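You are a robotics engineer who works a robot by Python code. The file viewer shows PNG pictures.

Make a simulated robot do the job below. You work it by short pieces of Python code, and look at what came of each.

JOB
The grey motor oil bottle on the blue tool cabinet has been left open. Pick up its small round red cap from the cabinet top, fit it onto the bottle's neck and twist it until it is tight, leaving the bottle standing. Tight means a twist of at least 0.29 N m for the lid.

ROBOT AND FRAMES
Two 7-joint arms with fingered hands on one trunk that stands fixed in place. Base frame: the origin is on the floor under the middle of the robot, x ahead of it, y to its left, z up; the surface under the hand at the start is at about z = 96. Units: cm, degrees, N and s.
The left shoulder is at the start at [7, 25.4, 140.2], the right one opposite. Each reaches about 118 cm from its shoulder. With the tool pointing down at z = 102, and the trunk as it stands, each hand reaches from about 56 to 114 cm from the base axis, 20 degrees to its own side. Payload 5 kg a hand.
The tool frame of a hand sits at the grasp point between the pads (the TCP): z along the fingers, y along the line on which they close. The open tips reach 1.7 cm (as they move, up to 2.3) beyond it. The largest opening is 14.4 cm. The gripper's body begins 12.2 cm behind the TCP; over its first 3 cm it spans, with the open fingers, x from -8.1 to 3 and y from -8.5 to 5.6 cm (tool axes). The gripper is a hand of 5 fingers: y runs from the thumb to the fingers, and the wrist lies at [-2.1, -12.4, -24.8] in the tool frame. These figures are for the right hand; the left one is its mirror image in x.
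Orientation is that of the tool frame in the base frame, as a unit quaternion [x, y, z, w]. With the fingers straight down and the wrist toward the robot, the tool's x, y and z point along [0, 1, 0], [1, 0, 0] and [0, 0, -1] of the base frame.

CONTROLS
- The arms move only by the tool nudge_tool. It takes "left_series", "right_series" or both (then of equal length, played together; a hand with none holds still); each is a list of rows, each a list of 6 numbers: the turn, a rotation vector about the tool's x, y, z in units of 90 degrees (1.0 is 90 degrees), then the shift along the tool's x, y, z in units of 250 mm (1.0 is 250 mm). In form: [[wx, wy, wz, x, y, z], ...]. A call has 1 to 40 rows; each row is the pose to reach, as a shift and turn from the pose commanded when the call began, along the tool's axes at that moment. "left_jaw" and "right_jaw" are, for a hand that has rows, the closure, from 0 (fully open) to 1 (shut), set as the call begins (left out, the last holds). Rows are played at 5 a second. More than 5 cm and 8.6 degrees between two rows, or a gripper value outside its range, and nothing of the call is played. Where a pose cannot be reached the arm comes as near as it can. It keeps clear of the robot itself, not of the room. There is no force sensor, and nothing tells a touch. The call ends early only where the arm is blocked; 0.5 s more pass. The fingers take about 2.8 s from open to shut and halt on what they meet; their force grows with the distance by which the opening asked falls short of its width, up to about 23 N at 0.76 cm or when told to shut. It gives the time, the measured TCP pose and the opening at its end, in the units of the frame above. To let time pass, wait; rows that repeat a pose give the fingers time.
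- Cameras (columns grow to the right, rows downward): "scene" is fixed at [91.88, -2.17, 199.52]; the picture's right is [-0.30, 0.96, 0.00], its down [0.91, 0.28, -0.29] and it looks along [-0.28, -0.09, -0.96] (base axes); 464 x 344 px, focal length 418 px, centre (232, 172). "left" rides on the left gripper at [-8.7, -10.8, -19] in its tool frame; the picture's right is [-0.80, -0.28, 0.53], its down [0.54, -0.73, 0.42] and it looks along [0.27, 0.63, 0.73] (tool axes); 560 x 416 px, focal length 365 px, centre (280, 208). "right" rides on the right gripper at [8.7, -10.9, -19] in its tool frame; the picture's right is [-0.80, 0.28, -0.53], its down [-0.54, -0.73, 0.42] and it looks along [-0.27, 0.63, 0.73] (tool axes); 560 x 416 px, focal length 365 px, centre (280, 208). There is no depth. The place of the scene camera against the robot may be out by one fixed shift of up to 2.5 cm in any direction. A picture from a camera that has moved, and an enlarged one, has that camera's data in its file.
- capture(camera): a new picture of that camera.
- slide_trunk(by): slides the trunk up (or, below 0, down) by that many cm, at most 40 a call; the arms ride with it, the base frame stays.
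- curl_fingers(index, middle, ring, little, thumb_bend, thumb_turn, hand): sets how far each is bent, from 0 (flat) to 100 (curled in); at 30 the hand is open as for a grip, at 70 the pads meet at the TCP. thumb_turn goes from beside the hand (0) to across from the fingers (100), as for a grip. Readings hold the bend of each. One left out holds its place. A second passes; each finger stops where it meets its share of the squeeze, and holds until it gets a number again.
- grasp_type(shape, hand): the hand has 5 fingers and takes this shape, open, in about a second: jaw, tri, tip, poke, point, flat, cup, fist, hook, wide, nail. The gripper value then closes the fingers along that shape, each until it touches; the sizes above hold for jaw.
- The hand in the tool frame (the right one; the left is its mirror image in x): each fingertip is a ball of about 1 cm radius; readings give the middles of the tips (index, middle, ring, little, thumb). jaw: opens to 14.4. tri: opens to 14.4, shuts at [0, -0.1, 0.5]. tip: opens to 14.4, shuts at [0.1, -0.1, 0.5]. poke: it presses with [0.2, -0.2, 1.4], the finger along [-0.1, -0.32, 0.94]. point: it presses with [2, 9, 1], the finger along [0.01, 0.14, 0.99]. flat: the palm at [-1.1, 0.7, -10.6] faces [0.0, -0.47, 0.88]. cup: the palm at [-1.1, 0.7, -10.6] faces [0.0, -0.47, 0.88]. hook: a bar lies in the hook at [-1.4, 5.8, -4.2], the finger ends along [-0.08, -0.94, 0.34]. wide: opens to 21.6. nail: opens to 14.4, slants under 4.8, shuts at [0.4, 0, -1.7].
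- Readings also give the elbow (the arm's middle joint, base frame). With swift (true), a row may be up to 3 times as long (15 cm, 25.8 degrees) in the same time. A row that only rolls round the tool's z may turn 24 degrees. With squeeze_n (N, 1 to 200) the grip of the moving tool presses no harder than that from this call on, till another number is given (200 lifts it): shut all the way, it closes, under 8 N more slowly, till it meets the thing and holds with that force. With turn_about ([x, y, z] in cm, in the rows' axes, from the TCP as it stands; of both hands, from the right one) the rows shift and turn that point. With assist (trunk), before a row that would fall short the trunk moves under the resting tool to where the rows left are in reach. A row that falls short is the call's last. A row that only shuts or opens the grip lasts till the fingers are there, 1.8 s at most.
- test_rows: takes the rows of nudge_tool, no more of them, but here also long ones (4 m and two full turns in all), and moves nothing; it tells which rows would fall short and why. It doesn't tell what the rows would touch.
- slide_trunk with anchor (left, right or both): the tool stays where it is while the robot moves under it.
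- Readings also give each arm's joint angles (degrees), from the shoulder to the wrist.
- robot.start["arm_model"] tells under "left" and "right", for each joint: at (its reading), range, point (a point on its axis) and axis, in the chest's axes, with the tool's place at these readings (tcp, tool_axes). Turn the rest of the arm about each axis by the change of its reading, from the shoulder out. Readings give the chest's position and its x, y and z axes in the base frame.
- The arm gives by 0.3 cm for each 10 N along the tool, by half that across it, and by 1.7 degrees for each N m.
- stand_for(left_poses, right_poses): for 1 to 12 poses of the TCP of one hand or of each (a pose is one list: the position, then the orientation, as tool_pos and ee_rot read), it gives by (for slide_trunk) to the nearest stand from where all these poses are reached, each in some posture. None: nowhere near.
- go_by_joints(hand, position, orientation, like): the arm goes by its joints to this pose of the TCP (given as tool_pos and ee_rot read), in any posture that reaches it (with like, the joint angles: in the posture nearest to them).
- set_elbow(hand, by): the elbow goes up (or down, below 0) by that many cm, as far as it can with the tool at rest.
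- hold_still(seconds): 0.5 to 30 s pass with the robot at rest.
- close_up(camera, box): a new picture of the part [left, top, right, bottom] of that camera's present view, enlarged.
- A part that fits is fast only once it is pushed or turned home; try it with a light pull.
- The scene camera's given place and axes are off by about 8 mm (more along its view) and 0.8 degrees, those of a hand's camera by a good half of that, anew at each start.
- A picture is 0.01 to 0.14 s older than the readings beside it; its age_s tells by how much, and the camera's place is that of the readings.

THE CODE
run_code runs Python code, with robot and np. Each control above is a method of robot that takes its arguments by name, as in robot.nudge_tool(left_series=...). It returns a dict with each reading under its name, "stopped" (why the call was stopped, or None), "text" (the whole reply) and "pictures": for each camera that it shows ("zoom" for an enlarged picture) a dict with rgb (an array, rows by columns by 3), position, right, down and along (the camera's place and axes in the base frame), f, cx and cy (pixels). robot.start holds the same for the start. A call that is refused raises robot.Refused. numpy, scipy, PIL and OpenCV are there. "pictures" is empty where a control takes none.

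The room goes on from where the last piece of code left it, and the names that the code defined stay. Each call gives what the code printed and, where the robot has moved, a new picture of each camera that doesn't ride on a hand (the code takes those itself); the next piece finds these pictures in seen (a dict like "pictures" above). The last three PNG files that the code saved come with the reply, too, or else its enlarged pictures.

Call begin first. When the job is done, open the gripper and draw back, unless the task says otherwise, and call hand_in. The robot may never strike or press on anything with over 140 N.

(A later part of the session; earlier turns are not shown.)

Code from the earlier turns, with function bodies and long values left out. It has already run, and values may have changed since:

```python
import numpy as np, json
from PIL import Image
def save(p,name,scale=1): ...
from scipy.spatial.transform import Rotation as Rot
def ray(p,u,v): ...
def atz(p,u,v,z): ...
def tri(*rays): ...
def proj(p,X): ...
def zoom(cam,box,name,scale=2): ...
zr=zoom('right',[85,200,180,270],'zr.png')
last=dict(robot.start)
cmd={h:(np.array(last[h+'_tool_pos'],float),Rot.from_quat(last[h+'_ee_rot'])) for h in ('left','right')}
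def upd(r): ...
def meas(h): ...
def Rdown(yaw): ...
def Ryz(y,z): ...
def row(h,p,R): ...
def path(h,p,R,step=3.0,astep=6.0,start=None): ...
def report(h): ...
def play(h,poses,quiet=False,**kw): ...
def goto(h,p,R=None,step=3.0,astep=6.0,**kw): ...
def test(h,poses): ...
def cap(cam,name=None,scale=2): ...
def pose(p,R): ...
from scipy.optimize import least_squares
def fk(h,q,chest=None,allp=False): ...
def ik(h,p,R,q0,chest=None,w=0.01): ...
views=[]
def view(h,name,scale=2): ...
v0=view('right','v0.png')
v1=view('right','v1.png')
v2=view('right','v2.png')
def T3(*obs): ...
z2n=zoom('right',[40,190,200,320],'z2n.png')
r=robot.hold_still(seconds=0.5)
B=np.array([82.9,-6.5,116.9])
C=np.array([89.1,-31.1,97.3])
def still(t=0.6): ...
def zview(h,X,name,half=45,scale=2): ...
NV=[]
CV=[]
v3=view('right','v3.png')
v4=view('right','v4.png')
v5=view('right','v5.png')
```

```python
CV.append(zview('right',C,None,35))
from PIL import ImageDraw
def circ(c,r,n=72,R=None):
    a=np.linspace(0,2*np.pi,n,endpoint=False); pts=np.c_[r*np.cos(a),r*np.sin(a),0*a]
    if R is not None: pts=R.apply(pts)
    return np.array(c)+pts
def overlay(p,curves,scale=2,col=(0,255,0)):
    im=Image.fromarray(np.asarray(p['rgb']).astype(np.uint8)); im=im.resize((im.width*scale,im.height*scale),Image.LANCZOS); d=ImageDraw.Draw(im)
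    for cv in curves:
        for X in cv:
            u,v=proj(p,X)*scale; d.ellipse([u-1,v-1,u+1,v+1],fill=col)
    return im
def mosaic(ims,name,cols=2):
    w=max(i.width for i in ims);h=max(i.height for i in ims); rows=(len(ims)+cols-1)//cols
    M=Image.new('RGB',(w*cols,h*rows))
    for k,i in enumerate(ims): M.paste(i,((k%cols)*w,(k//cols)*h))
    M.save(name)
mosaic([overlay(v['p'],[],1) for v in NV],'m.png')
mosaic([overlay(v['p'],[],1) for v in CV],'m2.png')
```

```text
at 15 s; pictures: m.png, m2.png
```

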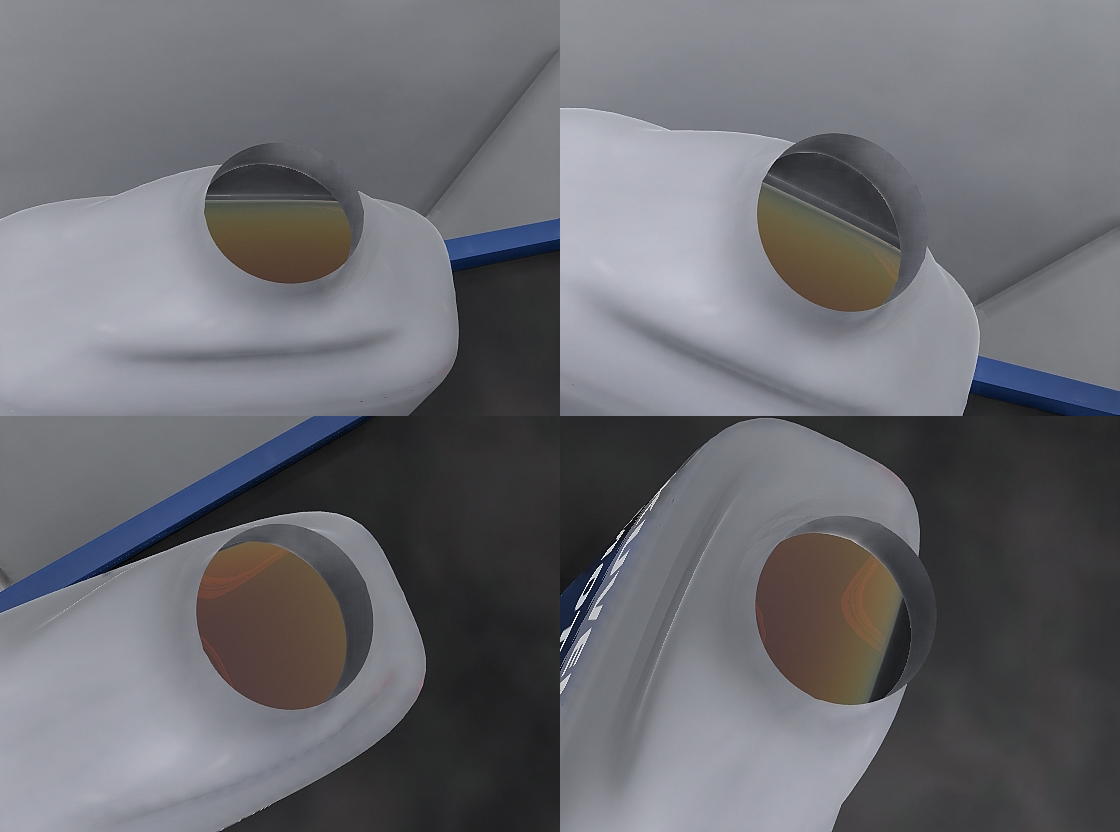

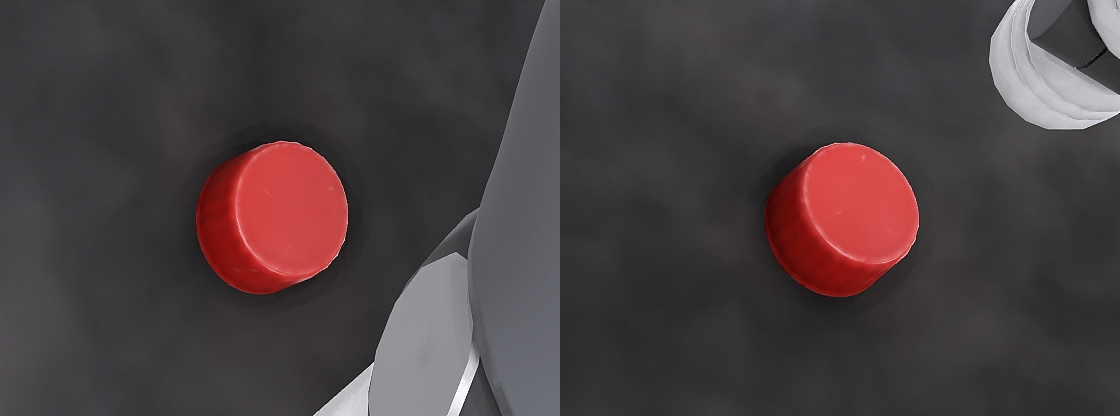

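```python
def corr(p,x):
    M=np.c_[p['right'],p['down'],p['along']]; U,_,Vt=np.linalg.svd(M); M=U@Vt
    M2=M@Rot.from_rotvec(np.radians(x[:3])).as_matrix()
    q=dict(p); q['position']=np.array(p['position'])+M@x[3:6]; q['right'],q['down'],q['along']=M2.T; return q
obs=[('N',NV[0]['p'],284.5,212.5,.08),('N',NV[1]['p'],282,222.5,.08),('N',NV[2]['p'],284.5,200.5,.08),('N',NV[3]['p'],286,194.5,.08),('N',v1['p'],99/2,307/2,.15),
('C',CV[0]['p'],291,209.5,.1),('C',CV[1]['p'],299.5,203.5,.1),('C',zr,282.5,196,.1),('C',v1['p'],419/2,556/2,.15),
('F',v0['p'],354/2,293/2,.4),('F',v1['p'],476/2,365/2,.4),('F',v2['p'],556/2,438/2,.4),('F',v5['p'],345/2,238/2,.4),
('G',v2['p'],41/2,540/2,.25),('G',v3['p'],172/2,537/2,.25),('G',v4['p'],100/2,694/2,.25)]
def ba(obs,init,prior=(0.5,0.4)):
    names=list(init)
    def f(x):
        out=list(x[:3]/prior[0])+list(x[3:6]/prior[1])
        for n,p,u,v,s in obs:
            X=x[6+3*names.index(n):][:3]; q=corr(p,x); d=(X-q['position'])@q['along']
            out+=list((proj(q,X)-[u,v])*d/p['f']/s)
        return np.array(out)
    s=least_squares(f,np.r_[np.zeros(6),np.concatenate([init[n] for n in names])])
    sd=np.sqrt(np.diag(np.linalg.inv(s.jac.T@s.jac)))
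    print('cam',s.x[:6].round(2),sd[:6].round(2))
    for i,n in enumerate(names): print(n,s.x[6+3*i:][:3].round(2),sd[6+3*i:][:3].round(2))
    print(s.fun[6:].reshape(-1,2).round(1).tolist())
    return s.x[:6],{n:s.x[6+3*i:][:3] for i,n in enumerate(names)}
XR,LM=ba(obs,dict(N=B,C=C,F=[111,-28,95],G=[79,4,95]))
B=LM['N'];C=LM['C']
ims=[overlay(corr(v['p'],XR),[circ(B,1.72,36)],1) for v in NV]+[overlay(corr(v['p'],XR),[circ(C,2.0,24),circ(C-[0,0,2.2],2.05,24)],1) for v in CV]
mosaic(ims,'m.png')
```

```text
cam [-0.23  0.07  0.15  0.12  0.06  0.04] [0.28 0.27 0.22 0.29 0.23 0.33]
N [ 82.92  -6.81 116.76] [0.08 0.07 0.46]
C [ 88.71 -31.33  97.93] [0.12 0.13 0.52]
F [110.34 -28.67  96.22] [0.51 0.32 0.86]
G [79.56  2.7  96.11] [0.32 0.23 1.42]
[[0.9, -0.3], [-0.5, -1.0], [0.4, 0.9], [-0.4, 0.1], [0.3, 0.4], [0.1, 0.2], [-0.3, -0.4], [-0.6, -0.3], [0.6, 0.8], [-0.1, -1.0], [0.2, 0.7], [0.1, 0.6], [-0.4, -0.1], [0.3, -0.0], [-0.2, -0.1], [-0.1, 0.0]]
at 15 s; pictures: m.png
```

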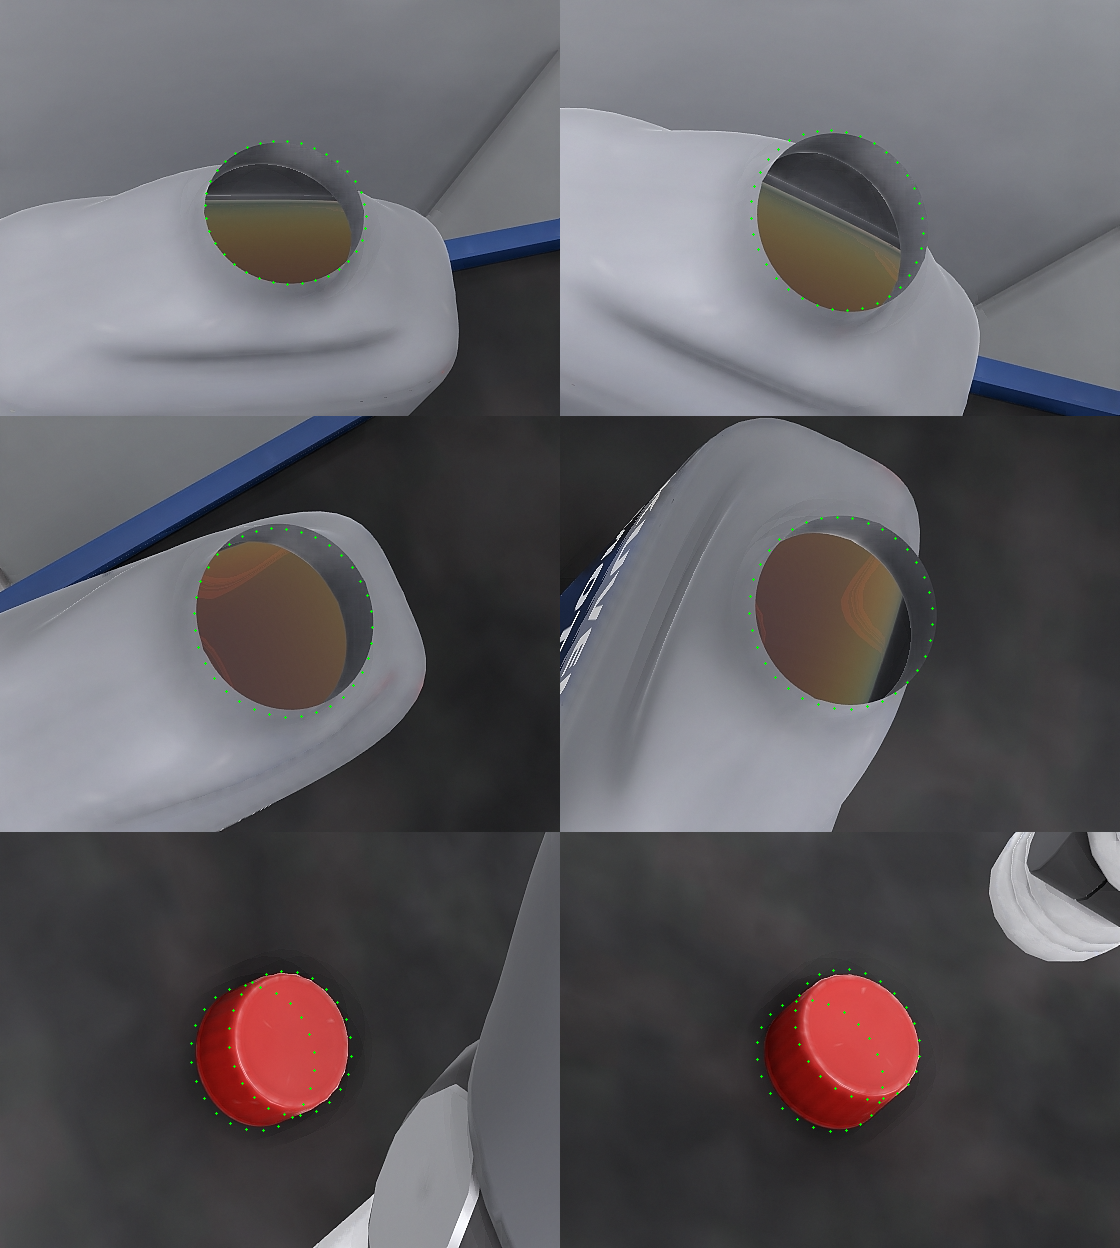

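```python
goto('right',[84,-22,126],Rdown(-10))
r=upd(robot.grasp_type(shape='tri',hand='right')); print(r['text'])
def jaw(h,c,n=2,**kw):
    r=play(h,[cmd[h]]*n,quiet=True,**{h+'_jaw':float(c)},**kw); print(h,'jaw',c,'open',last[h+'_opening'],'bend',last[h+'_bend'],'tips',last[h+'_fingertips']); return r
jaw('right',0.55); view('right','a.png')
jaw('right',0.73); view('right','b.png')
```

```text
right t 17.9 pos [ 83.97 -21.93 126.03] err [-0.03  0.07  0.03] roterr [-0.34 -0.13 -0.14] open 14.36 q [105.9, 43.0, -99.7, 98.4, -113.2, 74.5, -110.6] elb [42.41, -54.82, 150.8]
t: 18.8
left_tool_pos: [59.92, 24.07, 137.26]
left_ee_rot: [0.707, 0.707, 0.0, -0.001]
left_opening: 14.35
left_shape: jaw
left_bend: [30.0, 30.0, 30.0, 30.0, 30.0, 97.0]
left_fingertips: [[-0.9, 8.09, 0.55], [1.61, 8.17, 0.56], [3.95, 8.31, -0.03], [6.15, 7.99, -2.69], [-0.11, -8.3, 0.33]]
left_joint angles: [83.1, 54.6, -49.2, 129.6, 72.6, -106.8, 63.6]
left_elbow: [36.25, 61.99, 140.33]
right_tool_pos: [83.95, -21.94, 126.05]
right_ee_rot: [0.767, 0.642, -0.001, 0.003]
right_opening: 14.22
right_shape: tri
right_bend: [31.0, 30.0, 93.0, 92.0, 31.0, 97.0]
right_fingertips: [[1.24, 8.07, 0.56], [-1.29, 8.27, 0.66], [-3.63, -1.07, -7.3], [-5.15, -1.31, -7.91], [-0.09, -8.38, 0.34]]
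right_joint angles: [106.0, 43.0, -99.8, 98.4, -113.2, 74.6, -110.5]
right_elbow: [42.41, -54.82, 150.8]
trunk travel left (down, up): [-51.3, 42.7]
chest position: [0.84, 0.06, 141.31]
chest axes: [[1.0, 0.0, -0.0057], [0.0, 1.0, -0.0003], [0.0057, 0.0003, 1.0]]
right jaw 0.55 open 6.36 bend [52.0, 52.0, 95.0, 96.0, 52.0, 100.0] tips [[1.16, 4.2, 0.71], [-1.32, 4.23, 0.57], [-3.49, -1.0, -7.78], [-5.19, -1.23, -8.82], [0.03, -4.33, 0.47]]
right jaw 0.73 open 3.89 bend [59.0, 59.0, 95.0, 96.0, 59.0, 100.0] tips [[1.32, 2.9, 0.59], [-1.14, 2.87, 0.6], [-3.41, -0.97, -7.9], [-5.19, -1.23, -8.82], [-0.05, -3.0, 0.33]]
at 23 s; pictures: scene, a.png, b.png
```

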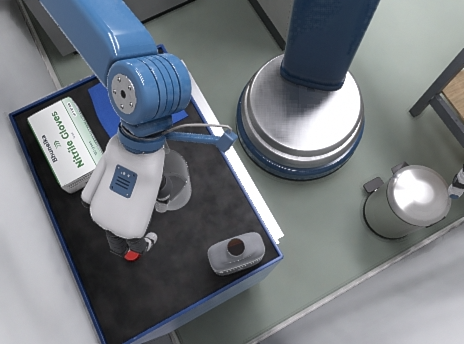

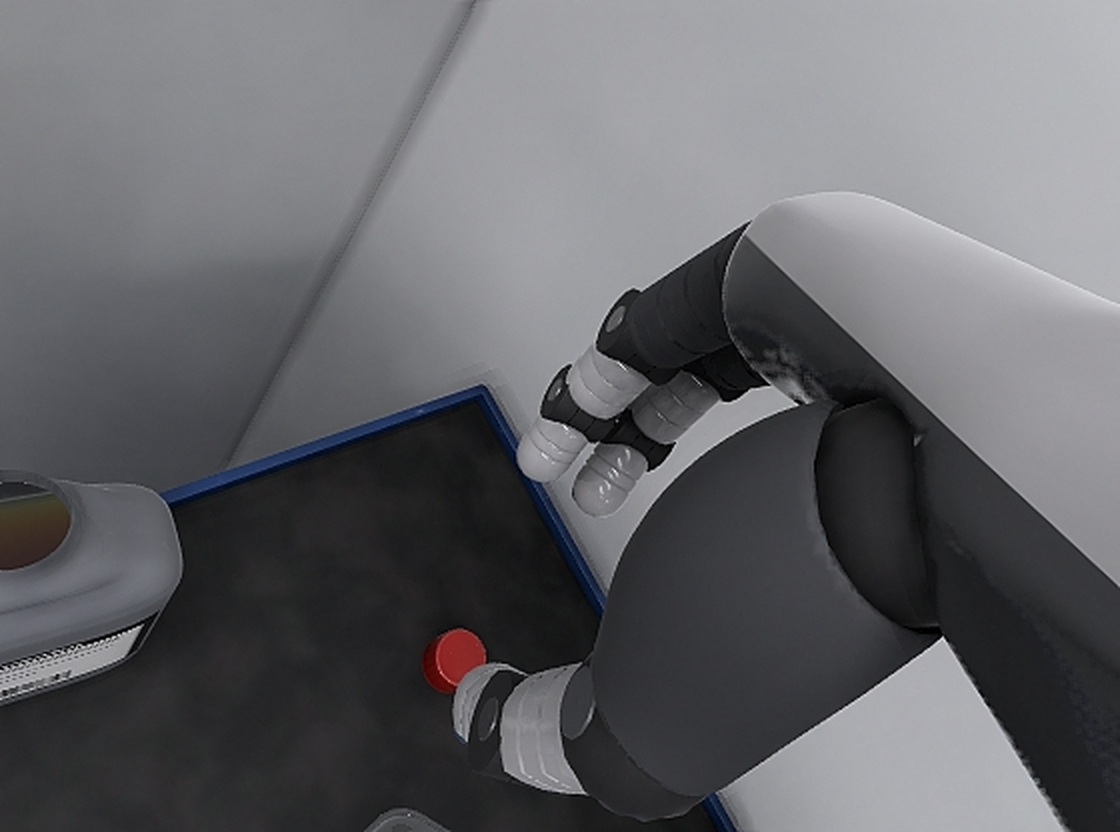

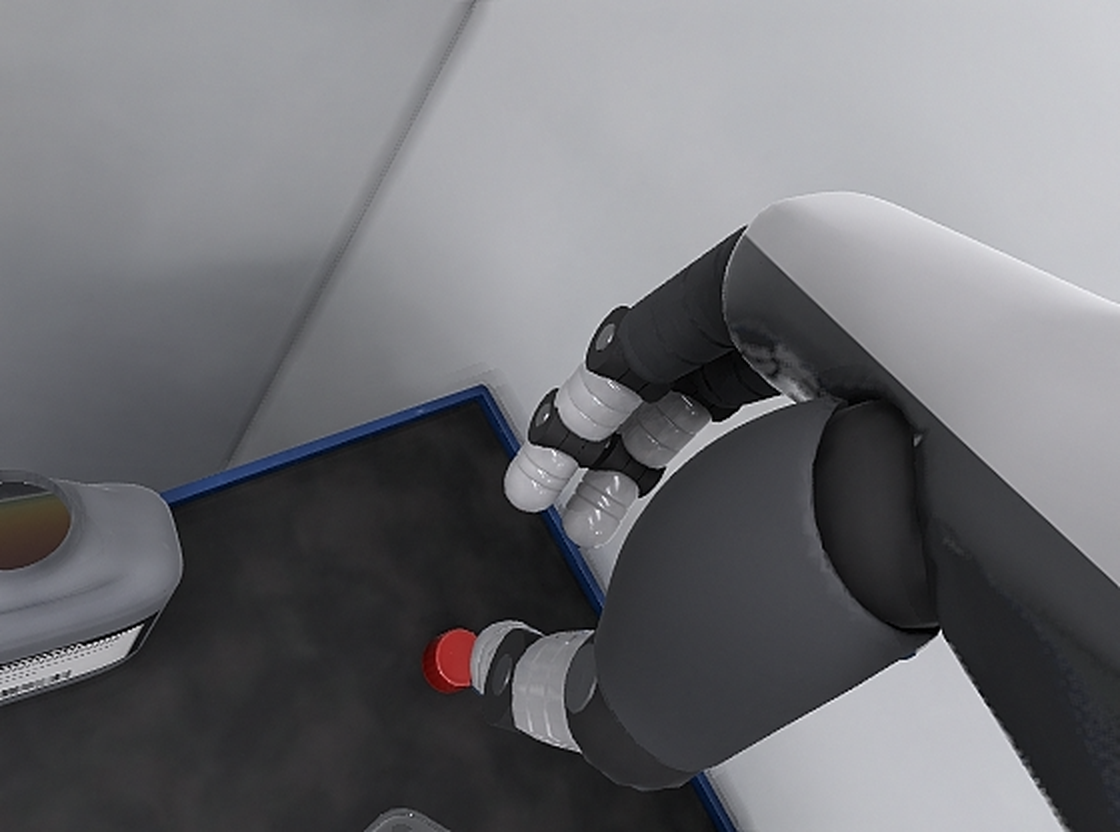

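```python
jaw('right',0.5)
def goto_fb(h,p,R=None,n=1,**kw):
    """move, then take out the steady error of the reading"""
    p=np.array(p,float); R=R if R is not None else cmd[h][1]
    goto(h,p,R,quiet=True,**kw)
    for i in range(n):
        pm,Rm=meas(h); e=p-pm; er=R*Rm.inv()
        if np.linalg.norm(e)>1.0 or np.degrees(er.magnitude())>3: print('large error',e); break
        if np.linalg.norm(e)<0.06 and np.degrees(er.magnitude())<0.3: break
        play(h,[(cmd[h][0]+e,er*cmd[h][1])]*2,quiet=True); cmd[h]=(p,R)
    report(h)
Rg=Rdown(-5)
test('right',path('right',[C[0],C[1],112],Rg)+path('right',[C[0],C[1],97.5],Rg,start=(np.array([C[0],C[1],112]),Rg)))
goto('right',[C[0],C[1],116],Rg)
goto('right',[C[0],C[1],108],Rg); still(); report('right')
view('right','a.png'); CV.append(zview('right',C,'b.png',45))
```

```text
right jaw 0.5 open 6.92 bend [50.0, 50.0, 95.0, 96.0, 52.0, 100.0] tips [[1.29, 4.45, 0.51], [-1.17, 4.55, 0.52], [-3.41, -0.97, -7.9], [-5.19, -1.23, -8.82], [-0.01, -4.68, 0.4]]
every row is in reach
right fingertips at the last pose, as now bent (base frame): [[93.2, -30.2, 97.1], [93.1, -32.7, 97.0], [87.3, -34.5, 105.5], [87.0, -36.2, 106.4], [84.0, -30.7, 97.2]]
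right t 25.6 pos [ 88.7  -31.16 116.08] err [-0.01  0.17  0.08] roterr [ 0.32 -0.01 -0.19] open 6.93 q [97.7, 48.2, -101.3, 90.2, -115.0, 60.3, -123.9] elb [40.66, -58.01, 145.39]
right t 26.7 pos [ 88.55 -31.13 108.04] err [-0.16  0.2   0.04] roterr [-0.01 -0.32 -0.11] open 6.94 q [93.6, 47.4, -105.0, 89.5, -120.4, 54.6, -119.5] elb [41.07, -57.43, 142.63]
right t 27.3 pos [ 88.66 -31.24 107.98] err [-0.05  0.09 -0.02] roterr [-0.01 -0.32 -0.11] open 6.94 q [93.5, 47.4, -105.0, 89.4, -120.3, 54.6, -119.5] elb [41.02, -57.3, 142.47]
at 27 s; pictures: scene, a.png, b.png
```

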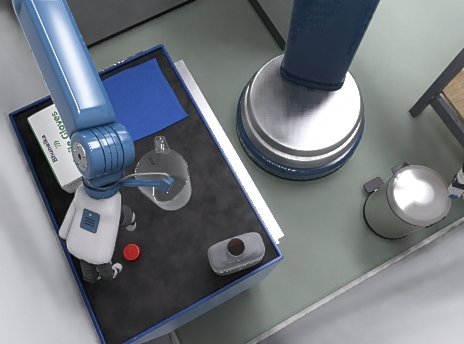

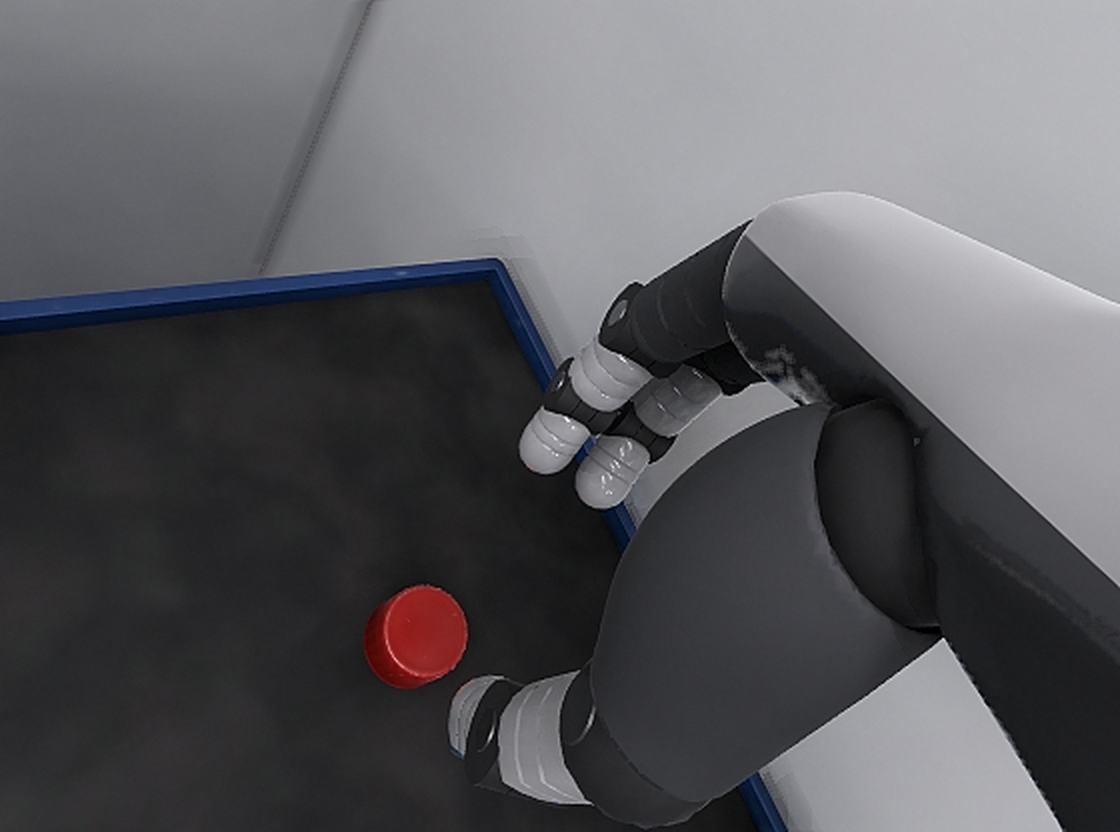

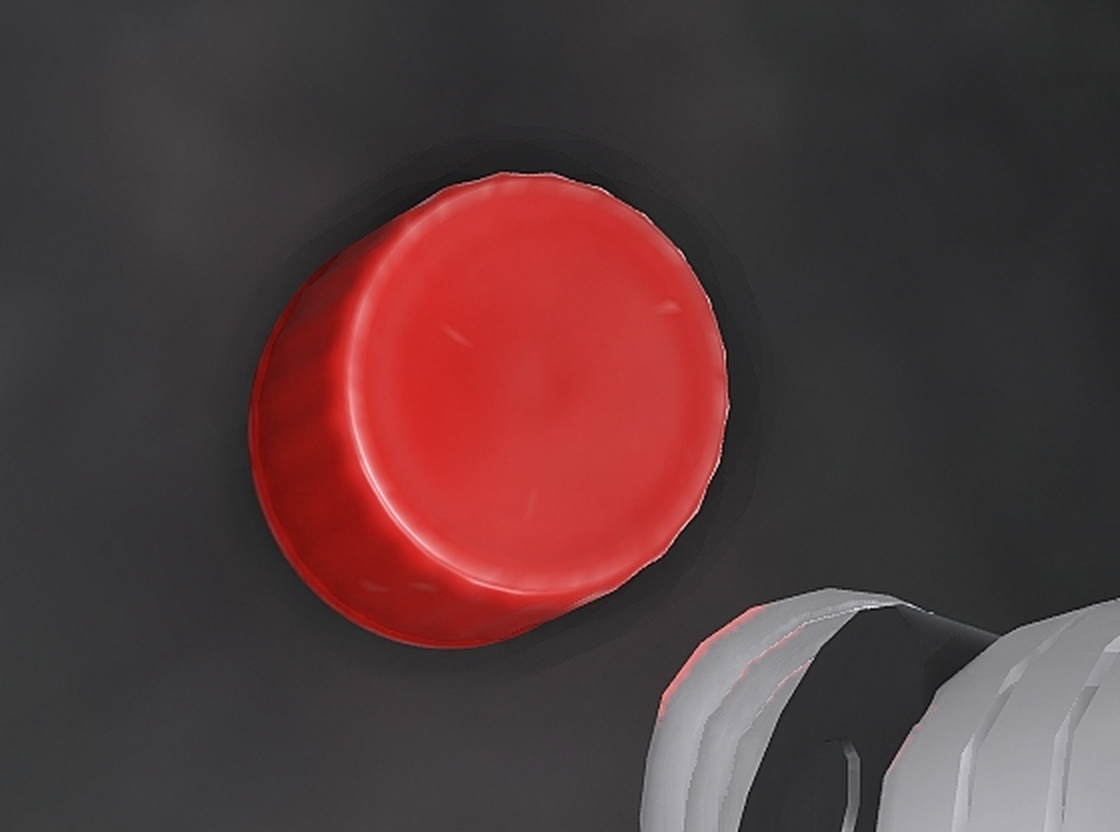

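```python
obs.append(('C',CV[2]['p'],535/2,387/2,.07))
obs.append(('F',views[-1]['p'],491/2,281/2,.4))
XR,LM=ba(obs,LM)
B=LM['N'];C=LM['C']
def tips(h):
    p,R=meas(h); return p+R.apply(np.array(last[h+'_fingertips']))
def ball(p,c,r,n=24):
    d=c-p['position'];d/=np.linalg.norm(d);a=np.cross(d,[0,0,1]);a/=np.linalg.norm(a);b=np.cross(d,a);t=np.linspace(0,2*np.pi,n,endpoint=False)
    return c+r*(np.outer(np.cos(t),a)+np.outer(np.sin(t),b))
goto('right',[C[0],C[1],100.7],Rg,step=2); still(); report('right')
v=zview('right',meas('right')[0]+[1,0,-1],None,70); CV.append(v); q=corr(v['p'],XR)
overlay(q,[circ(C,1.88,24),circ(C-[0,0,2.15],1.92,24)]+[ball(q,t,1.0) for t in tips('right')[[0,1,4]]]).save('a.png')
```

```text
cam [-0.02 -0.07  0.19  0.25  0.18  0.06] [0.16 0.14 0.21 0.24 0.2  0.31]
N [ 82.9   -6.83 116.86] [0.07 0.07 0.45]
C [ 88.78 -31.22  98.03] [0.1  0.1  0.47]
F [110.35 -28.54  96.37] [0.5  0.26 0.76]
G [79.55  2.71 96.33] [0.32 0.23 1.4 ]
[[0.9, -0.2], [-0.8, -1.1], [0.3, 0.9], [-0.3, -0.1], [0.3, 0.4], [0.3, 0.1], [-0.7, -0.0], [-0.7, -0.8], [0.6, 0.5], [-0.1, -1.0], [0.3, 0.7], [0.3, 0.7], [-0.5, 0.1], [0.3, 0.0], [-0.2, -0.1], [-0.1, 0.1], [0.4, 0.5], [-0.1, -0.1]]
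right t 28.6 pos [ 88.61 -31.07 100.77] err [-0.17  0.15  0.07] roterr [ 0.07 -0.25 -0.11] open 6.94 q [87.9, 45.8, -105.8, 86.8, -125.5, 50.3, -116.1] elb [42.2, -56.53, 138.9]
right t 29.2 pos [ 88.62 -31.07 100.79] err [-0.16  0.15  0.09] roterr [-0.01 -0.32 -0.11] open 6.94 q [87.9, 45.8, -105.8, 86.8, -125.6, 50.3, -116.1] elb [42.2, -56.53, 138.9]
at 29 s; pictures: scene, a.png
```

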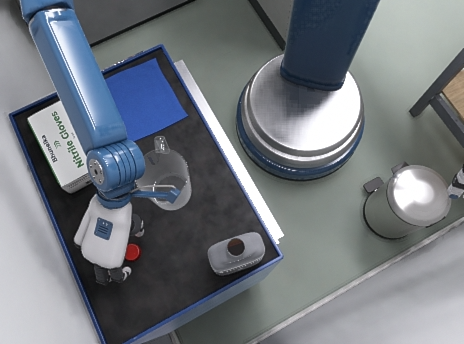

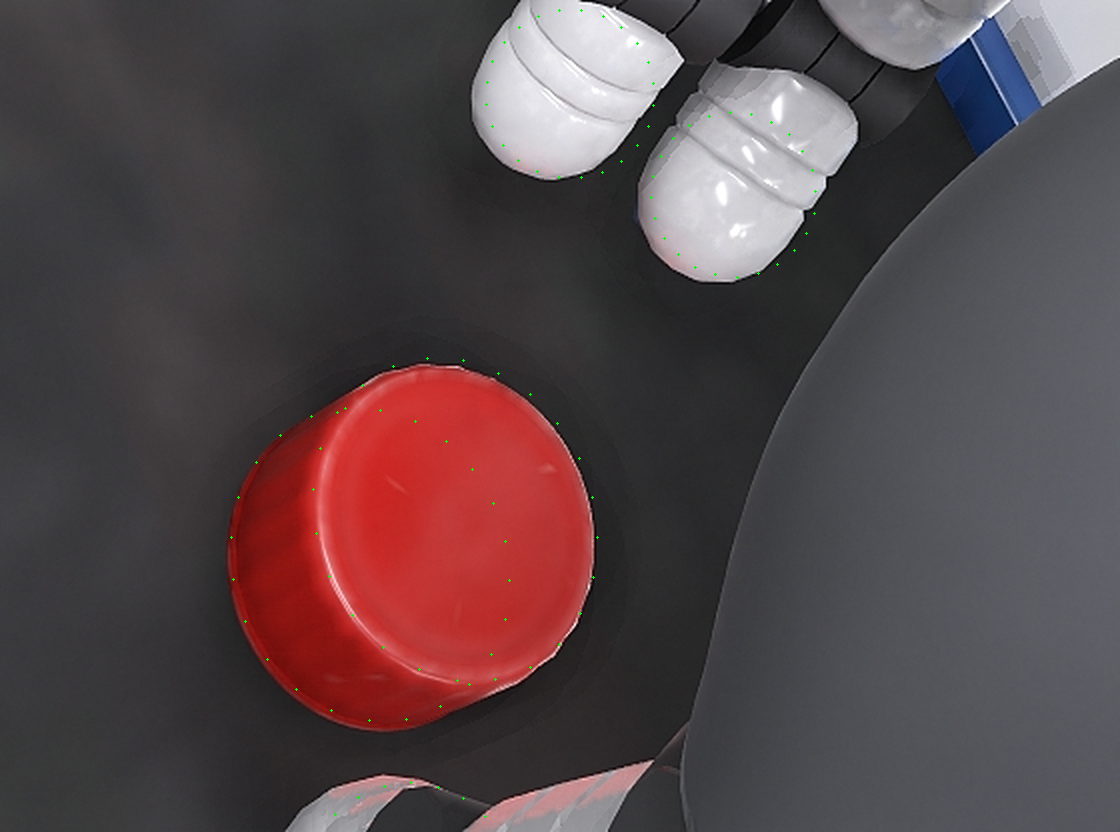

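```python
obs.append(('C',CV[3]['p'],455/2,527/2,.07))
tp=tips('right'); fixed=[(tp[0],CV[3]['p'],556/2,97/2,.1),(tp[1],CV[3]['p'],721/2,199/2,.1)]
def ba(obs,init,fixed=(),prior=(0.5,0.4)):
    names=list(init)
    def f(x):
        out=list(x[:3]/prior[0])+list(x[3:6]/prior[1])
        for n,p,u,v,s in list(obs)+list(fixed):
            X=x[6+3*names.index(n):][:3] if isinstance(n,str) else n; q=corr(p,x); d=(X-q['position'])@q['along']
            out+=list((proj(q,X)-[u,v])*d/p['f']/s)
        return np.array(out)
    s=least_squares(f,np.r_[np.zeros(6),np.concatenate([init[n] for n in names]) if names else []])
    sd=np.sqrt(np.diag(np.linalg.inv(s.jac.T@s.jac)))
    print('cam',s.x[:6].round(2),sd[:6].round(2))
    for i,n in enumerate(names): print(n,s.x[6+3*i:][:3].round(2),sd[6+3*i:][:3].round(2))
    print(s.fun[6:].reshape(-1,2).round(1).tolist())
    return s.x[:6],{n:s.x[6+3*i:][:3] for i,n in enumerate(names)}
XR,LM=ba(obs,LM,fixed)
B=LM['N'];C=LM['C']
print(robot.hold_still(seconds=0.5)['text'])
```

```text
cam [-0.14 -0.13  0.19  0.41  0.05 -0.07] [0.13 0.11 0.2  0.08 0.09 0.18]
N [ 82.89  -6.85 117.06] [0.07 0.06 0.17]
C [ 88.75 -31.28  98.1 ] [0.09 0.09 0.2 ]
F [110.33 -28.59  96.46] [0.5  0.26 0.63]
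G [79.52  2.7  96.43] [0.32 0.23 1.32]
[[0.9, -0.3], [-1.0, -1.0], [0.3, 0.9], [-0.3, -0.3], [0.3, 0.3], [0.1, 0.1], [-0.7, -0.3], [-0.5, -0.5], [0.6, 0.6], [-0.1, -1.0], [0.3, 0.7], [0.3, 0.6], [-0.4, 0.0], [0.4, -0.0], [-0.3, -0.2], [-0.1, 0.0], [-0.1, 1.4], [-0.1, -0.0], [0.3, -0.9], [0.4, 0.3], [0.2, 0.1]]
t: 29.7
left_tool_pos: [59.92, 24.05, 137.21]
left_ee_rot: [0.707, 0.707, 0.0, -0.001]
left_opening: 14.35
left_shape: jaw
left_bend: [30.0, 30.0, 30.0, 30.0, 30.0, 97.0]
left_fingertips: [[-0.9, 8.09, 0.55], [1.61, 8.17, 0.56], [3.95, 8.31, -0.03], [6.15, 7.99, -2.69], [-0.11, -8.3, 0.33]]
left_joint angles: [84.0, 54.8, -49.9, 129.5, 73.0, -106.5, 63.7]
left_elbow: [36.12, 62.18, 140.11]
right_tool_pos: [88.61, -31.07, 100.8]
right_ee_rot: [0.738, 0.675, 0.002, 0.002]
right_opening: 6.94
right_shape: tri
right_bend: [50.0, 50.0, 95.0, 96.0, 52.0, 100.0]
right_fingertips: [[1.29, 4.45, 0.51], [-1.17, 4.55, 0.52], [-3.41, -0.97, -7.9], [-5.19, -1.23, -8.82], [-0.01, -4.68, 0.4]]
right_joint angles: [87.9, 45.8, -105.8, 86.8, -125.6, 50.4, -116.1]
right_elbow: [42.2, -56.53, 138.9]
trunk travel left (down, up): [-51.3, 42.7]
chest position: [0.8, -0.09, 141.06]
chest axes: [[1.0, 0.0, -0.0058], [0.0, 1.0, 0.0], [0.0058, 0.0, 1.0]]
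at 30 s; pictures: scene
```

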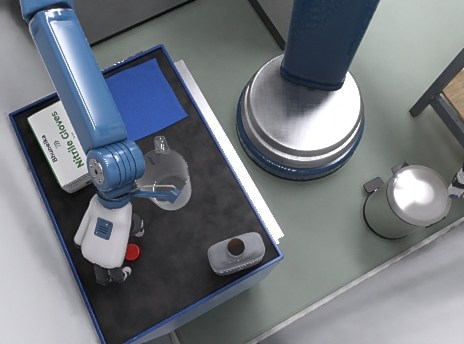

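```python
tgt=np.array([C[0],C[1],97.75])-Rg.apply([0.05,0.08,0])
e=meas('right')[0]-cmd['right'][0]
goto('right',tgt-e*[1,1,0.5],Rg,step=1.0); still(); report('right'); print(tgt)
jaw('right',0.66,n=3,squeeze_n=12)
v=zview('right',meas('right')[0],'a.png',70)
```

```text
right t 30.8 pos [ 88.81 -31.2   97.82] err [-0.02  0.27  0.11] roterr [ 0.07 -0.25 -0.11] open 6.94 q [85.5, 45.1, -106.1, 85.0, -127.4, 48.3, -115.2] elb [42.4, -56.04, 137.51]
right t 31.4 pos [ 88.79 -31.17  97.83] err [-0.04  0.3   0.12] roterr [-0.01 -0.32 -0.11] open 6.94 q [85.5, 45.1, -106.1, 85.1, -127.5, 48.3, -115.1] elb [42.1, -55.99, 137.56]
[ 88.66542899 -31.32227224  97.75      ]
right jaw 0.66 open 4.83 bend [56.0, 56.0, 95.0, 96.0, 57.0, 100.0] tips [[1.26, 3.45, 0.62], [-1.21, 3.51, 0.43], [-3.5, -0.97, -7.84], [-5.2, -1.18, -8.72], [0.02, -3.68, 0.36]]
at 33 s; pictures: scene, a.png
```

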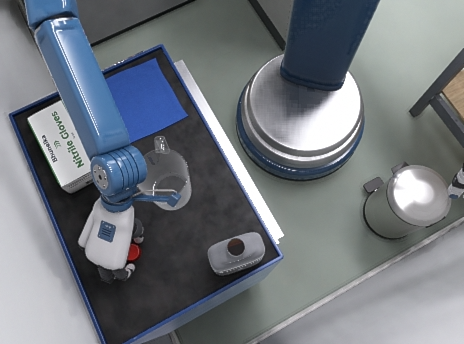

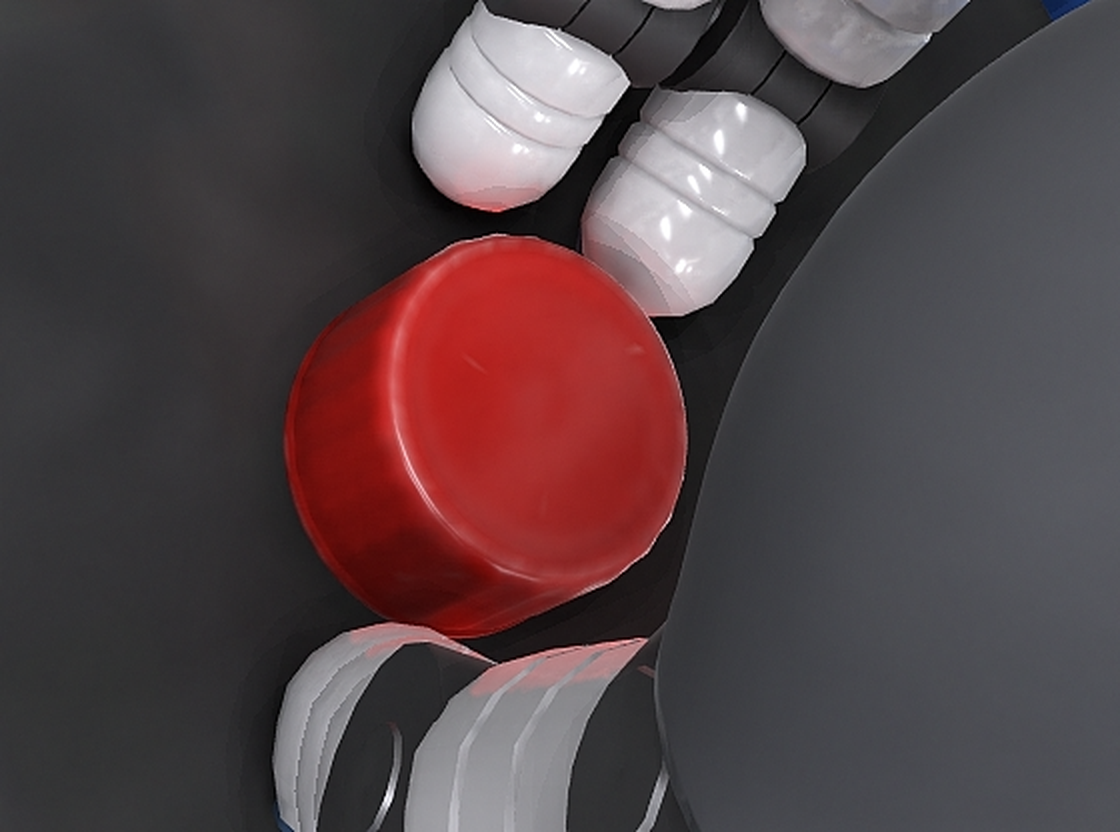

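```python
e=meas('right')[0]-tgt; print(e)
goto('right',cmd['right'][0]-e,Rg); still(); report('right')
jaw('right',1.0,n=6,squeeze_n=12); report('right')
v=zview('right',meas('right')[0],'a.png',70)
```

```text
[0.12457101 0.15227224 0.1       ]
right t 33.8 pos [ 88.64 -31.41  97.87] err [-0.06  0.21  0.27] roterr [ 0.15 -0.17 -0.19] open 4.78 q [85.5, 45.3, -106.1, 85.2, -127.4, 48.3, -115.2] elb [42.37, -56.19, 137.8]
right t 34.4 pos [ 88.64 -31.41  97.86] err [-0.06  0.21  0.25] roterr [ 0.08 -0.08 -0.19] open 4.86 q [85.5, 45.3, -106.1, 85.1, -127.3, 48.3, -115.3] elb [41.92, -56.03, 137.54]
right jaw 1.0 open 2.98 bend [63.0, 63.0, 98.0, 99.0, 60.0, 100.0] tips [[1.17, 2.17, 0.58], [-1.19, 2.35, 0.57], [-3.52, -1.02, -8.63], [-5.07, -1.01, -9.39], [-0.15, -2.97, 0.45]]
right t 36.1 pos [ 88.61 -31.43  97.88] err [-0.09  0.19  0.27] roterr [-0.01 -0.32 -0.11] open 2.98 q [85.5, 45.4, -106.1, 85.3, -127.5, 48.2, -115.2] elb [41.8, -56.34, 137.58]
at 36 s; pictures: scene, a.png
```

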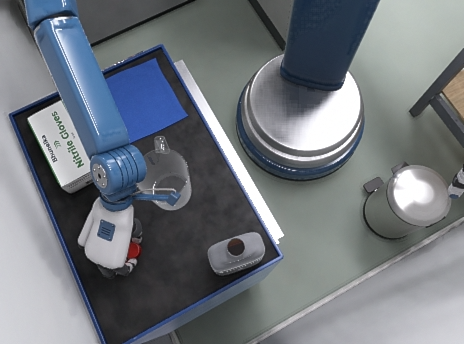

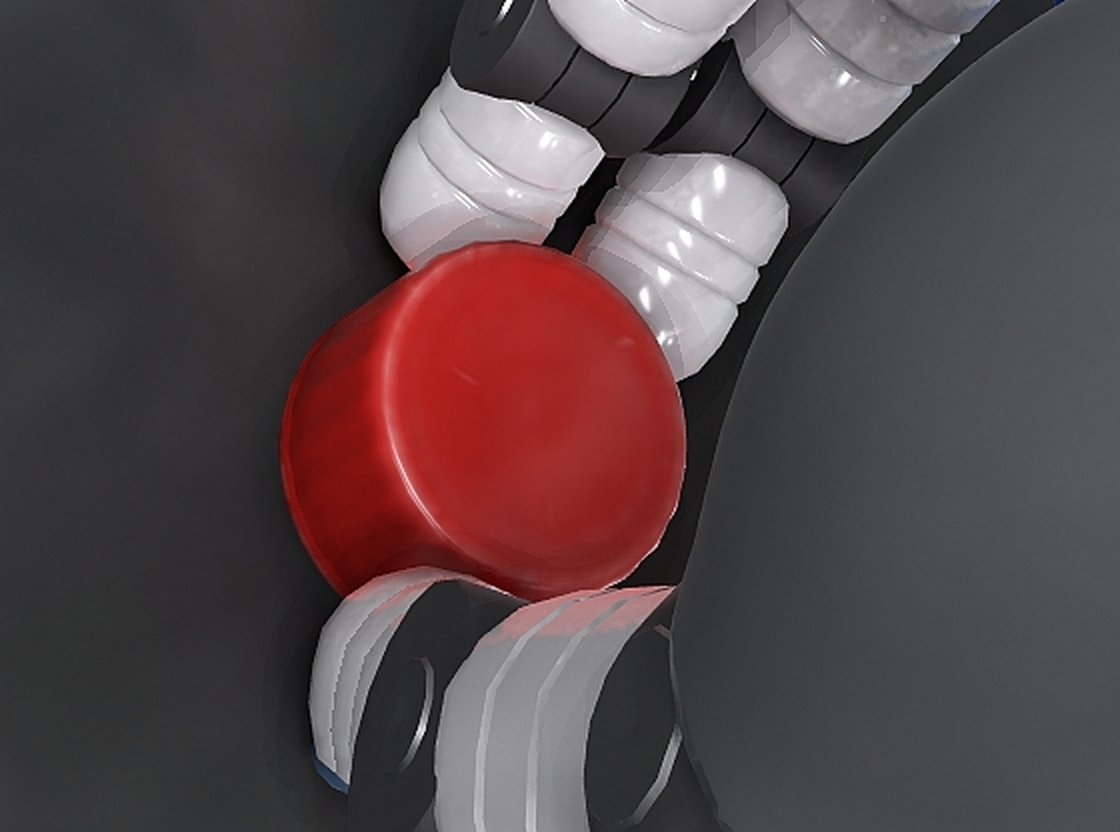

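```python
g0=v
goto('right',cmd['right'][0]+[0,0,3],step=0.8,quiet=True)
goto('right',cmd['right'][0]+[0,0,22],step=3); still()
print(last['right_fingertips'],last['right_opening'])
g1=zview('right',meas('right')[0],'a.png',70)
```

```text
right t 39.4 pos [ 88.57 -31.36 122.78] err [-0.13  0.26  0.17] roterr [-0.01 -0.32 -0.11] open 2.75 q [102.6, 48.3, -100.5, 90.0, -110.9, 64.0, -126.9] elb [40.08, -58.04, 147.85]
[[1.29, 2.13, 0.61], [-1.19, 2.35, 0.57], [-3.61, -0.52, -9.35], [-5.33, -0.72, -10.03], [0.07, -2.93, 0.49]] 2.75
at 40 s; pictures: scene, a.png
```

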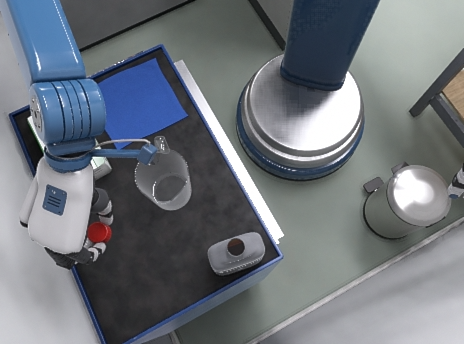

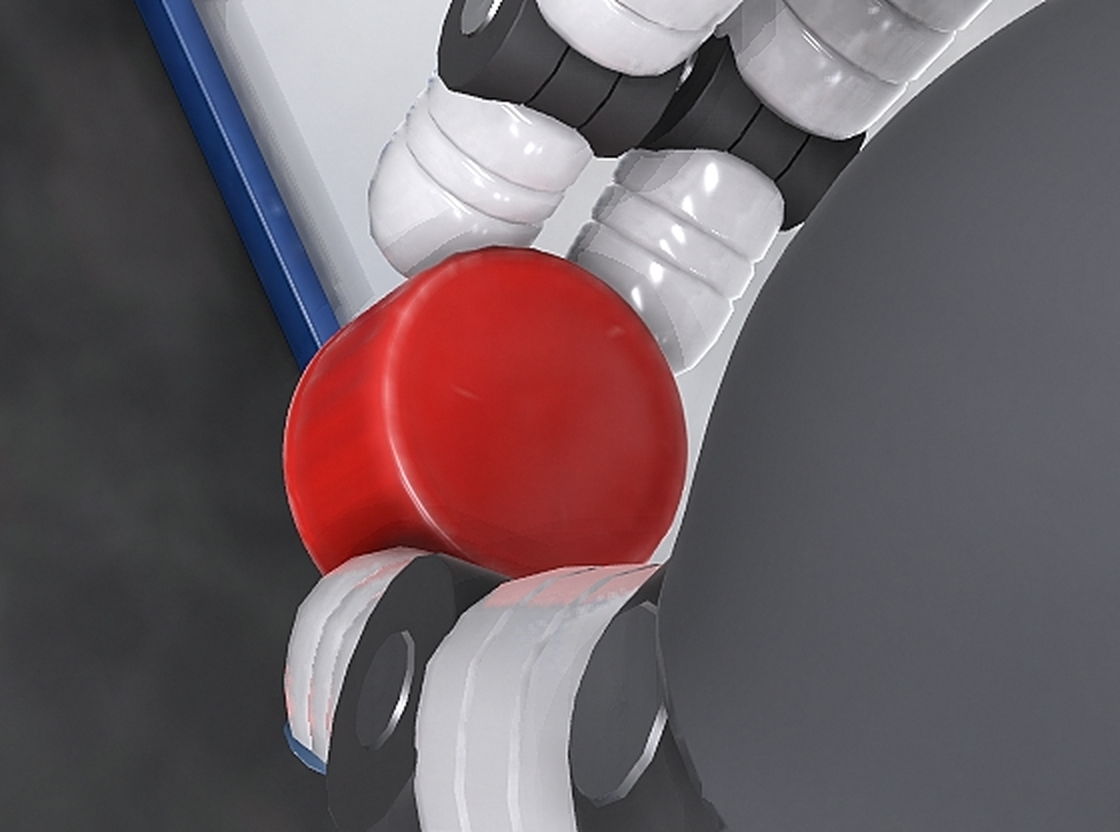

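```python
a_=np.array([np.cos(np.radians(-54.9)),np.sin(np.radians(-54.9)),0]); y_=np.array([-a_[1],a_[0],0])
RL=Ryz(y_,a_)
print(RL.as_matrix().round(2))
G=np.array([B[0],B[1],107.3])
P1=G-a_*19+[-3,0,10]; P2=G-a_*16
ps=path('left',P1,RL,3,6); ps+=path('left',P2,RL,start=ps[-1]); ps2=path('left',G,RL,start=ps[-1])
q=np.array(last['left_joint angles'])
for i,(p,R) in enumerate(ps+ps2):
    q,e=ik('left',p,R,q)
    if i%3==0 or i==len(ps+ps2)-1:
        pts=fk('left',q,None,True)[2]; print(i,p.round(0),q.round(0),round(e,2),'elb',pts[3].round(0),'wallA',(80-pts[3]@[.715,.7,0]).round(0),'wr',pts[5].round(0))
test('left',ps+ps2)
```

```text
[[-0.    0.82  0.58]
 [ 0.    0.58 -0.82]
 [-1.    0.    0.  ]]
0 [ 61.  23. 136.] [ 90.  60. -61. 130.  73. -94.  69.] 0.0 elb [ 33.  64. 143.] wallA 11.0 wr [ 47.  27. 160.]
3 [ 62.  20. 132.] [ 89.  67. -70. 135.  66. -74.  84.] 0.0 elb [ 28.  67. 142.] wallA 13.0 wr [ 46.  29. 153.]
6 [ 64.  17. 128.] [ 77.  70. -70. 138.  48. -60. 103.] 0.0 elb [ 26.  68. 138.] wallA 14.0 wr [ 45.  30. 145.]
9 [ 66.  14. 125.] [ 56.  68. -62. 139.  22. -51. 125.] 0.0 elb [ 25.  68. 131.] wallA 15.0 wr [ 45.  29. 135.]
12 [ 67.  12. 121.] [ 21.  53. -38. 136.   1. -46. 131.] 0.0 elb [ 21.  61. 114.] wallA 22.0 wr [ 44.  27. 125.]
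15 [ 69.   9. 117.] [  1.  24. -21. 128.  -8. -32. 119.] 0.0 elb [11. 43. 98.] wallA 42.0 wr [ 45.  22. 115.]
18 [ 73.   7. 110.] [ -1.  16. -19. 116.  -5. -21. 109.] 0.0 elb [10. 37. 96.] wallA 47.0 wr [ 48.  20. 108.]
21 [ 77.   2. 107.] [  4.   8. -20. 107.  -6. -18. 104.] 0.0 elb [13. 31. 95.] wallA 49.0 wr [ 52.  15. 105.]
24 [ 81.  -5. 107.] [  9.   1. -22.  99. -12. -18. 106.] 0.0 elb [18. 25. 96.] wallA 50.0 wr [ 57.   8. 105.]
25 [ 83.  -7. 107.] [ 11.  -1. -23.  95. -15. -17. 108.] 0.0 elb [19. 23. 96.] wallA 50.0 wr [ 58.   6. 105.]
every row is in reach
left fingertips at the last pose, as now bent (base frame): [[89.7, -2.5, 108.4], [89.9, -2.5, 105.9], [89.6, -2.0, 103.6], [87.8, 0.1, 101.3], [76.2, -11.8, 107.4]]
at 40 s; pictures: scene
```

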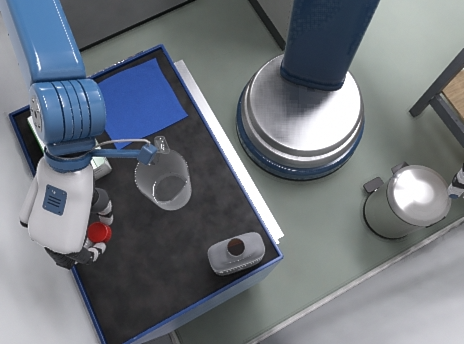

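```python
goto('left',P1,RL,3,5)
goto('left',P2,RL,2.5,5); still(); report('left'); report('right')
L0=view('left','a.png')
```

```text
left t 45.1 pos [ 68.82   8.76 117.34] err [-0.14  0.07  0.04] roterr [-0.04 -0.07 -0.01] open 14.35 q [7.8, 37.5, -33.1, 128.9, -24.9, -36.1, 147.1] elb [14.96, 52.53, 103.97]
left t 47.2 pos [ 73.79   6.34 107.48] err [0.1  0.1  0.18] roterr [-0.04 -0.07 -0.01] open 14.35 q [4.9, 25.8, -30.1, 113.1, -32.8, -22.4, 146.0] elb [13.68, 44.17, 99.01]
left t 47.8 pos [ 73.77   6.35 107.48] err [0.08 0.11 0.18] roterr [-0.04 -0.07 -0.01] open 14.35 q [4.9, 25.8, -30.1, 113.1, -32.8, -22.5, 146.0] elb [13.68, 44.17, 99.01]
right t 47.8 pos [ 88.51 -31.56 122.59] err [-0.19  0.06 -0.02] roterr [ 0.08 -0.08 -0.11] open 2.81 q [102.4, 48.2, -100.5, 89.7, -110.7, 64.0, -127.1] elb [40.11, -57.96, 148.18]
at 48 s; pictures: scene, a.png
```

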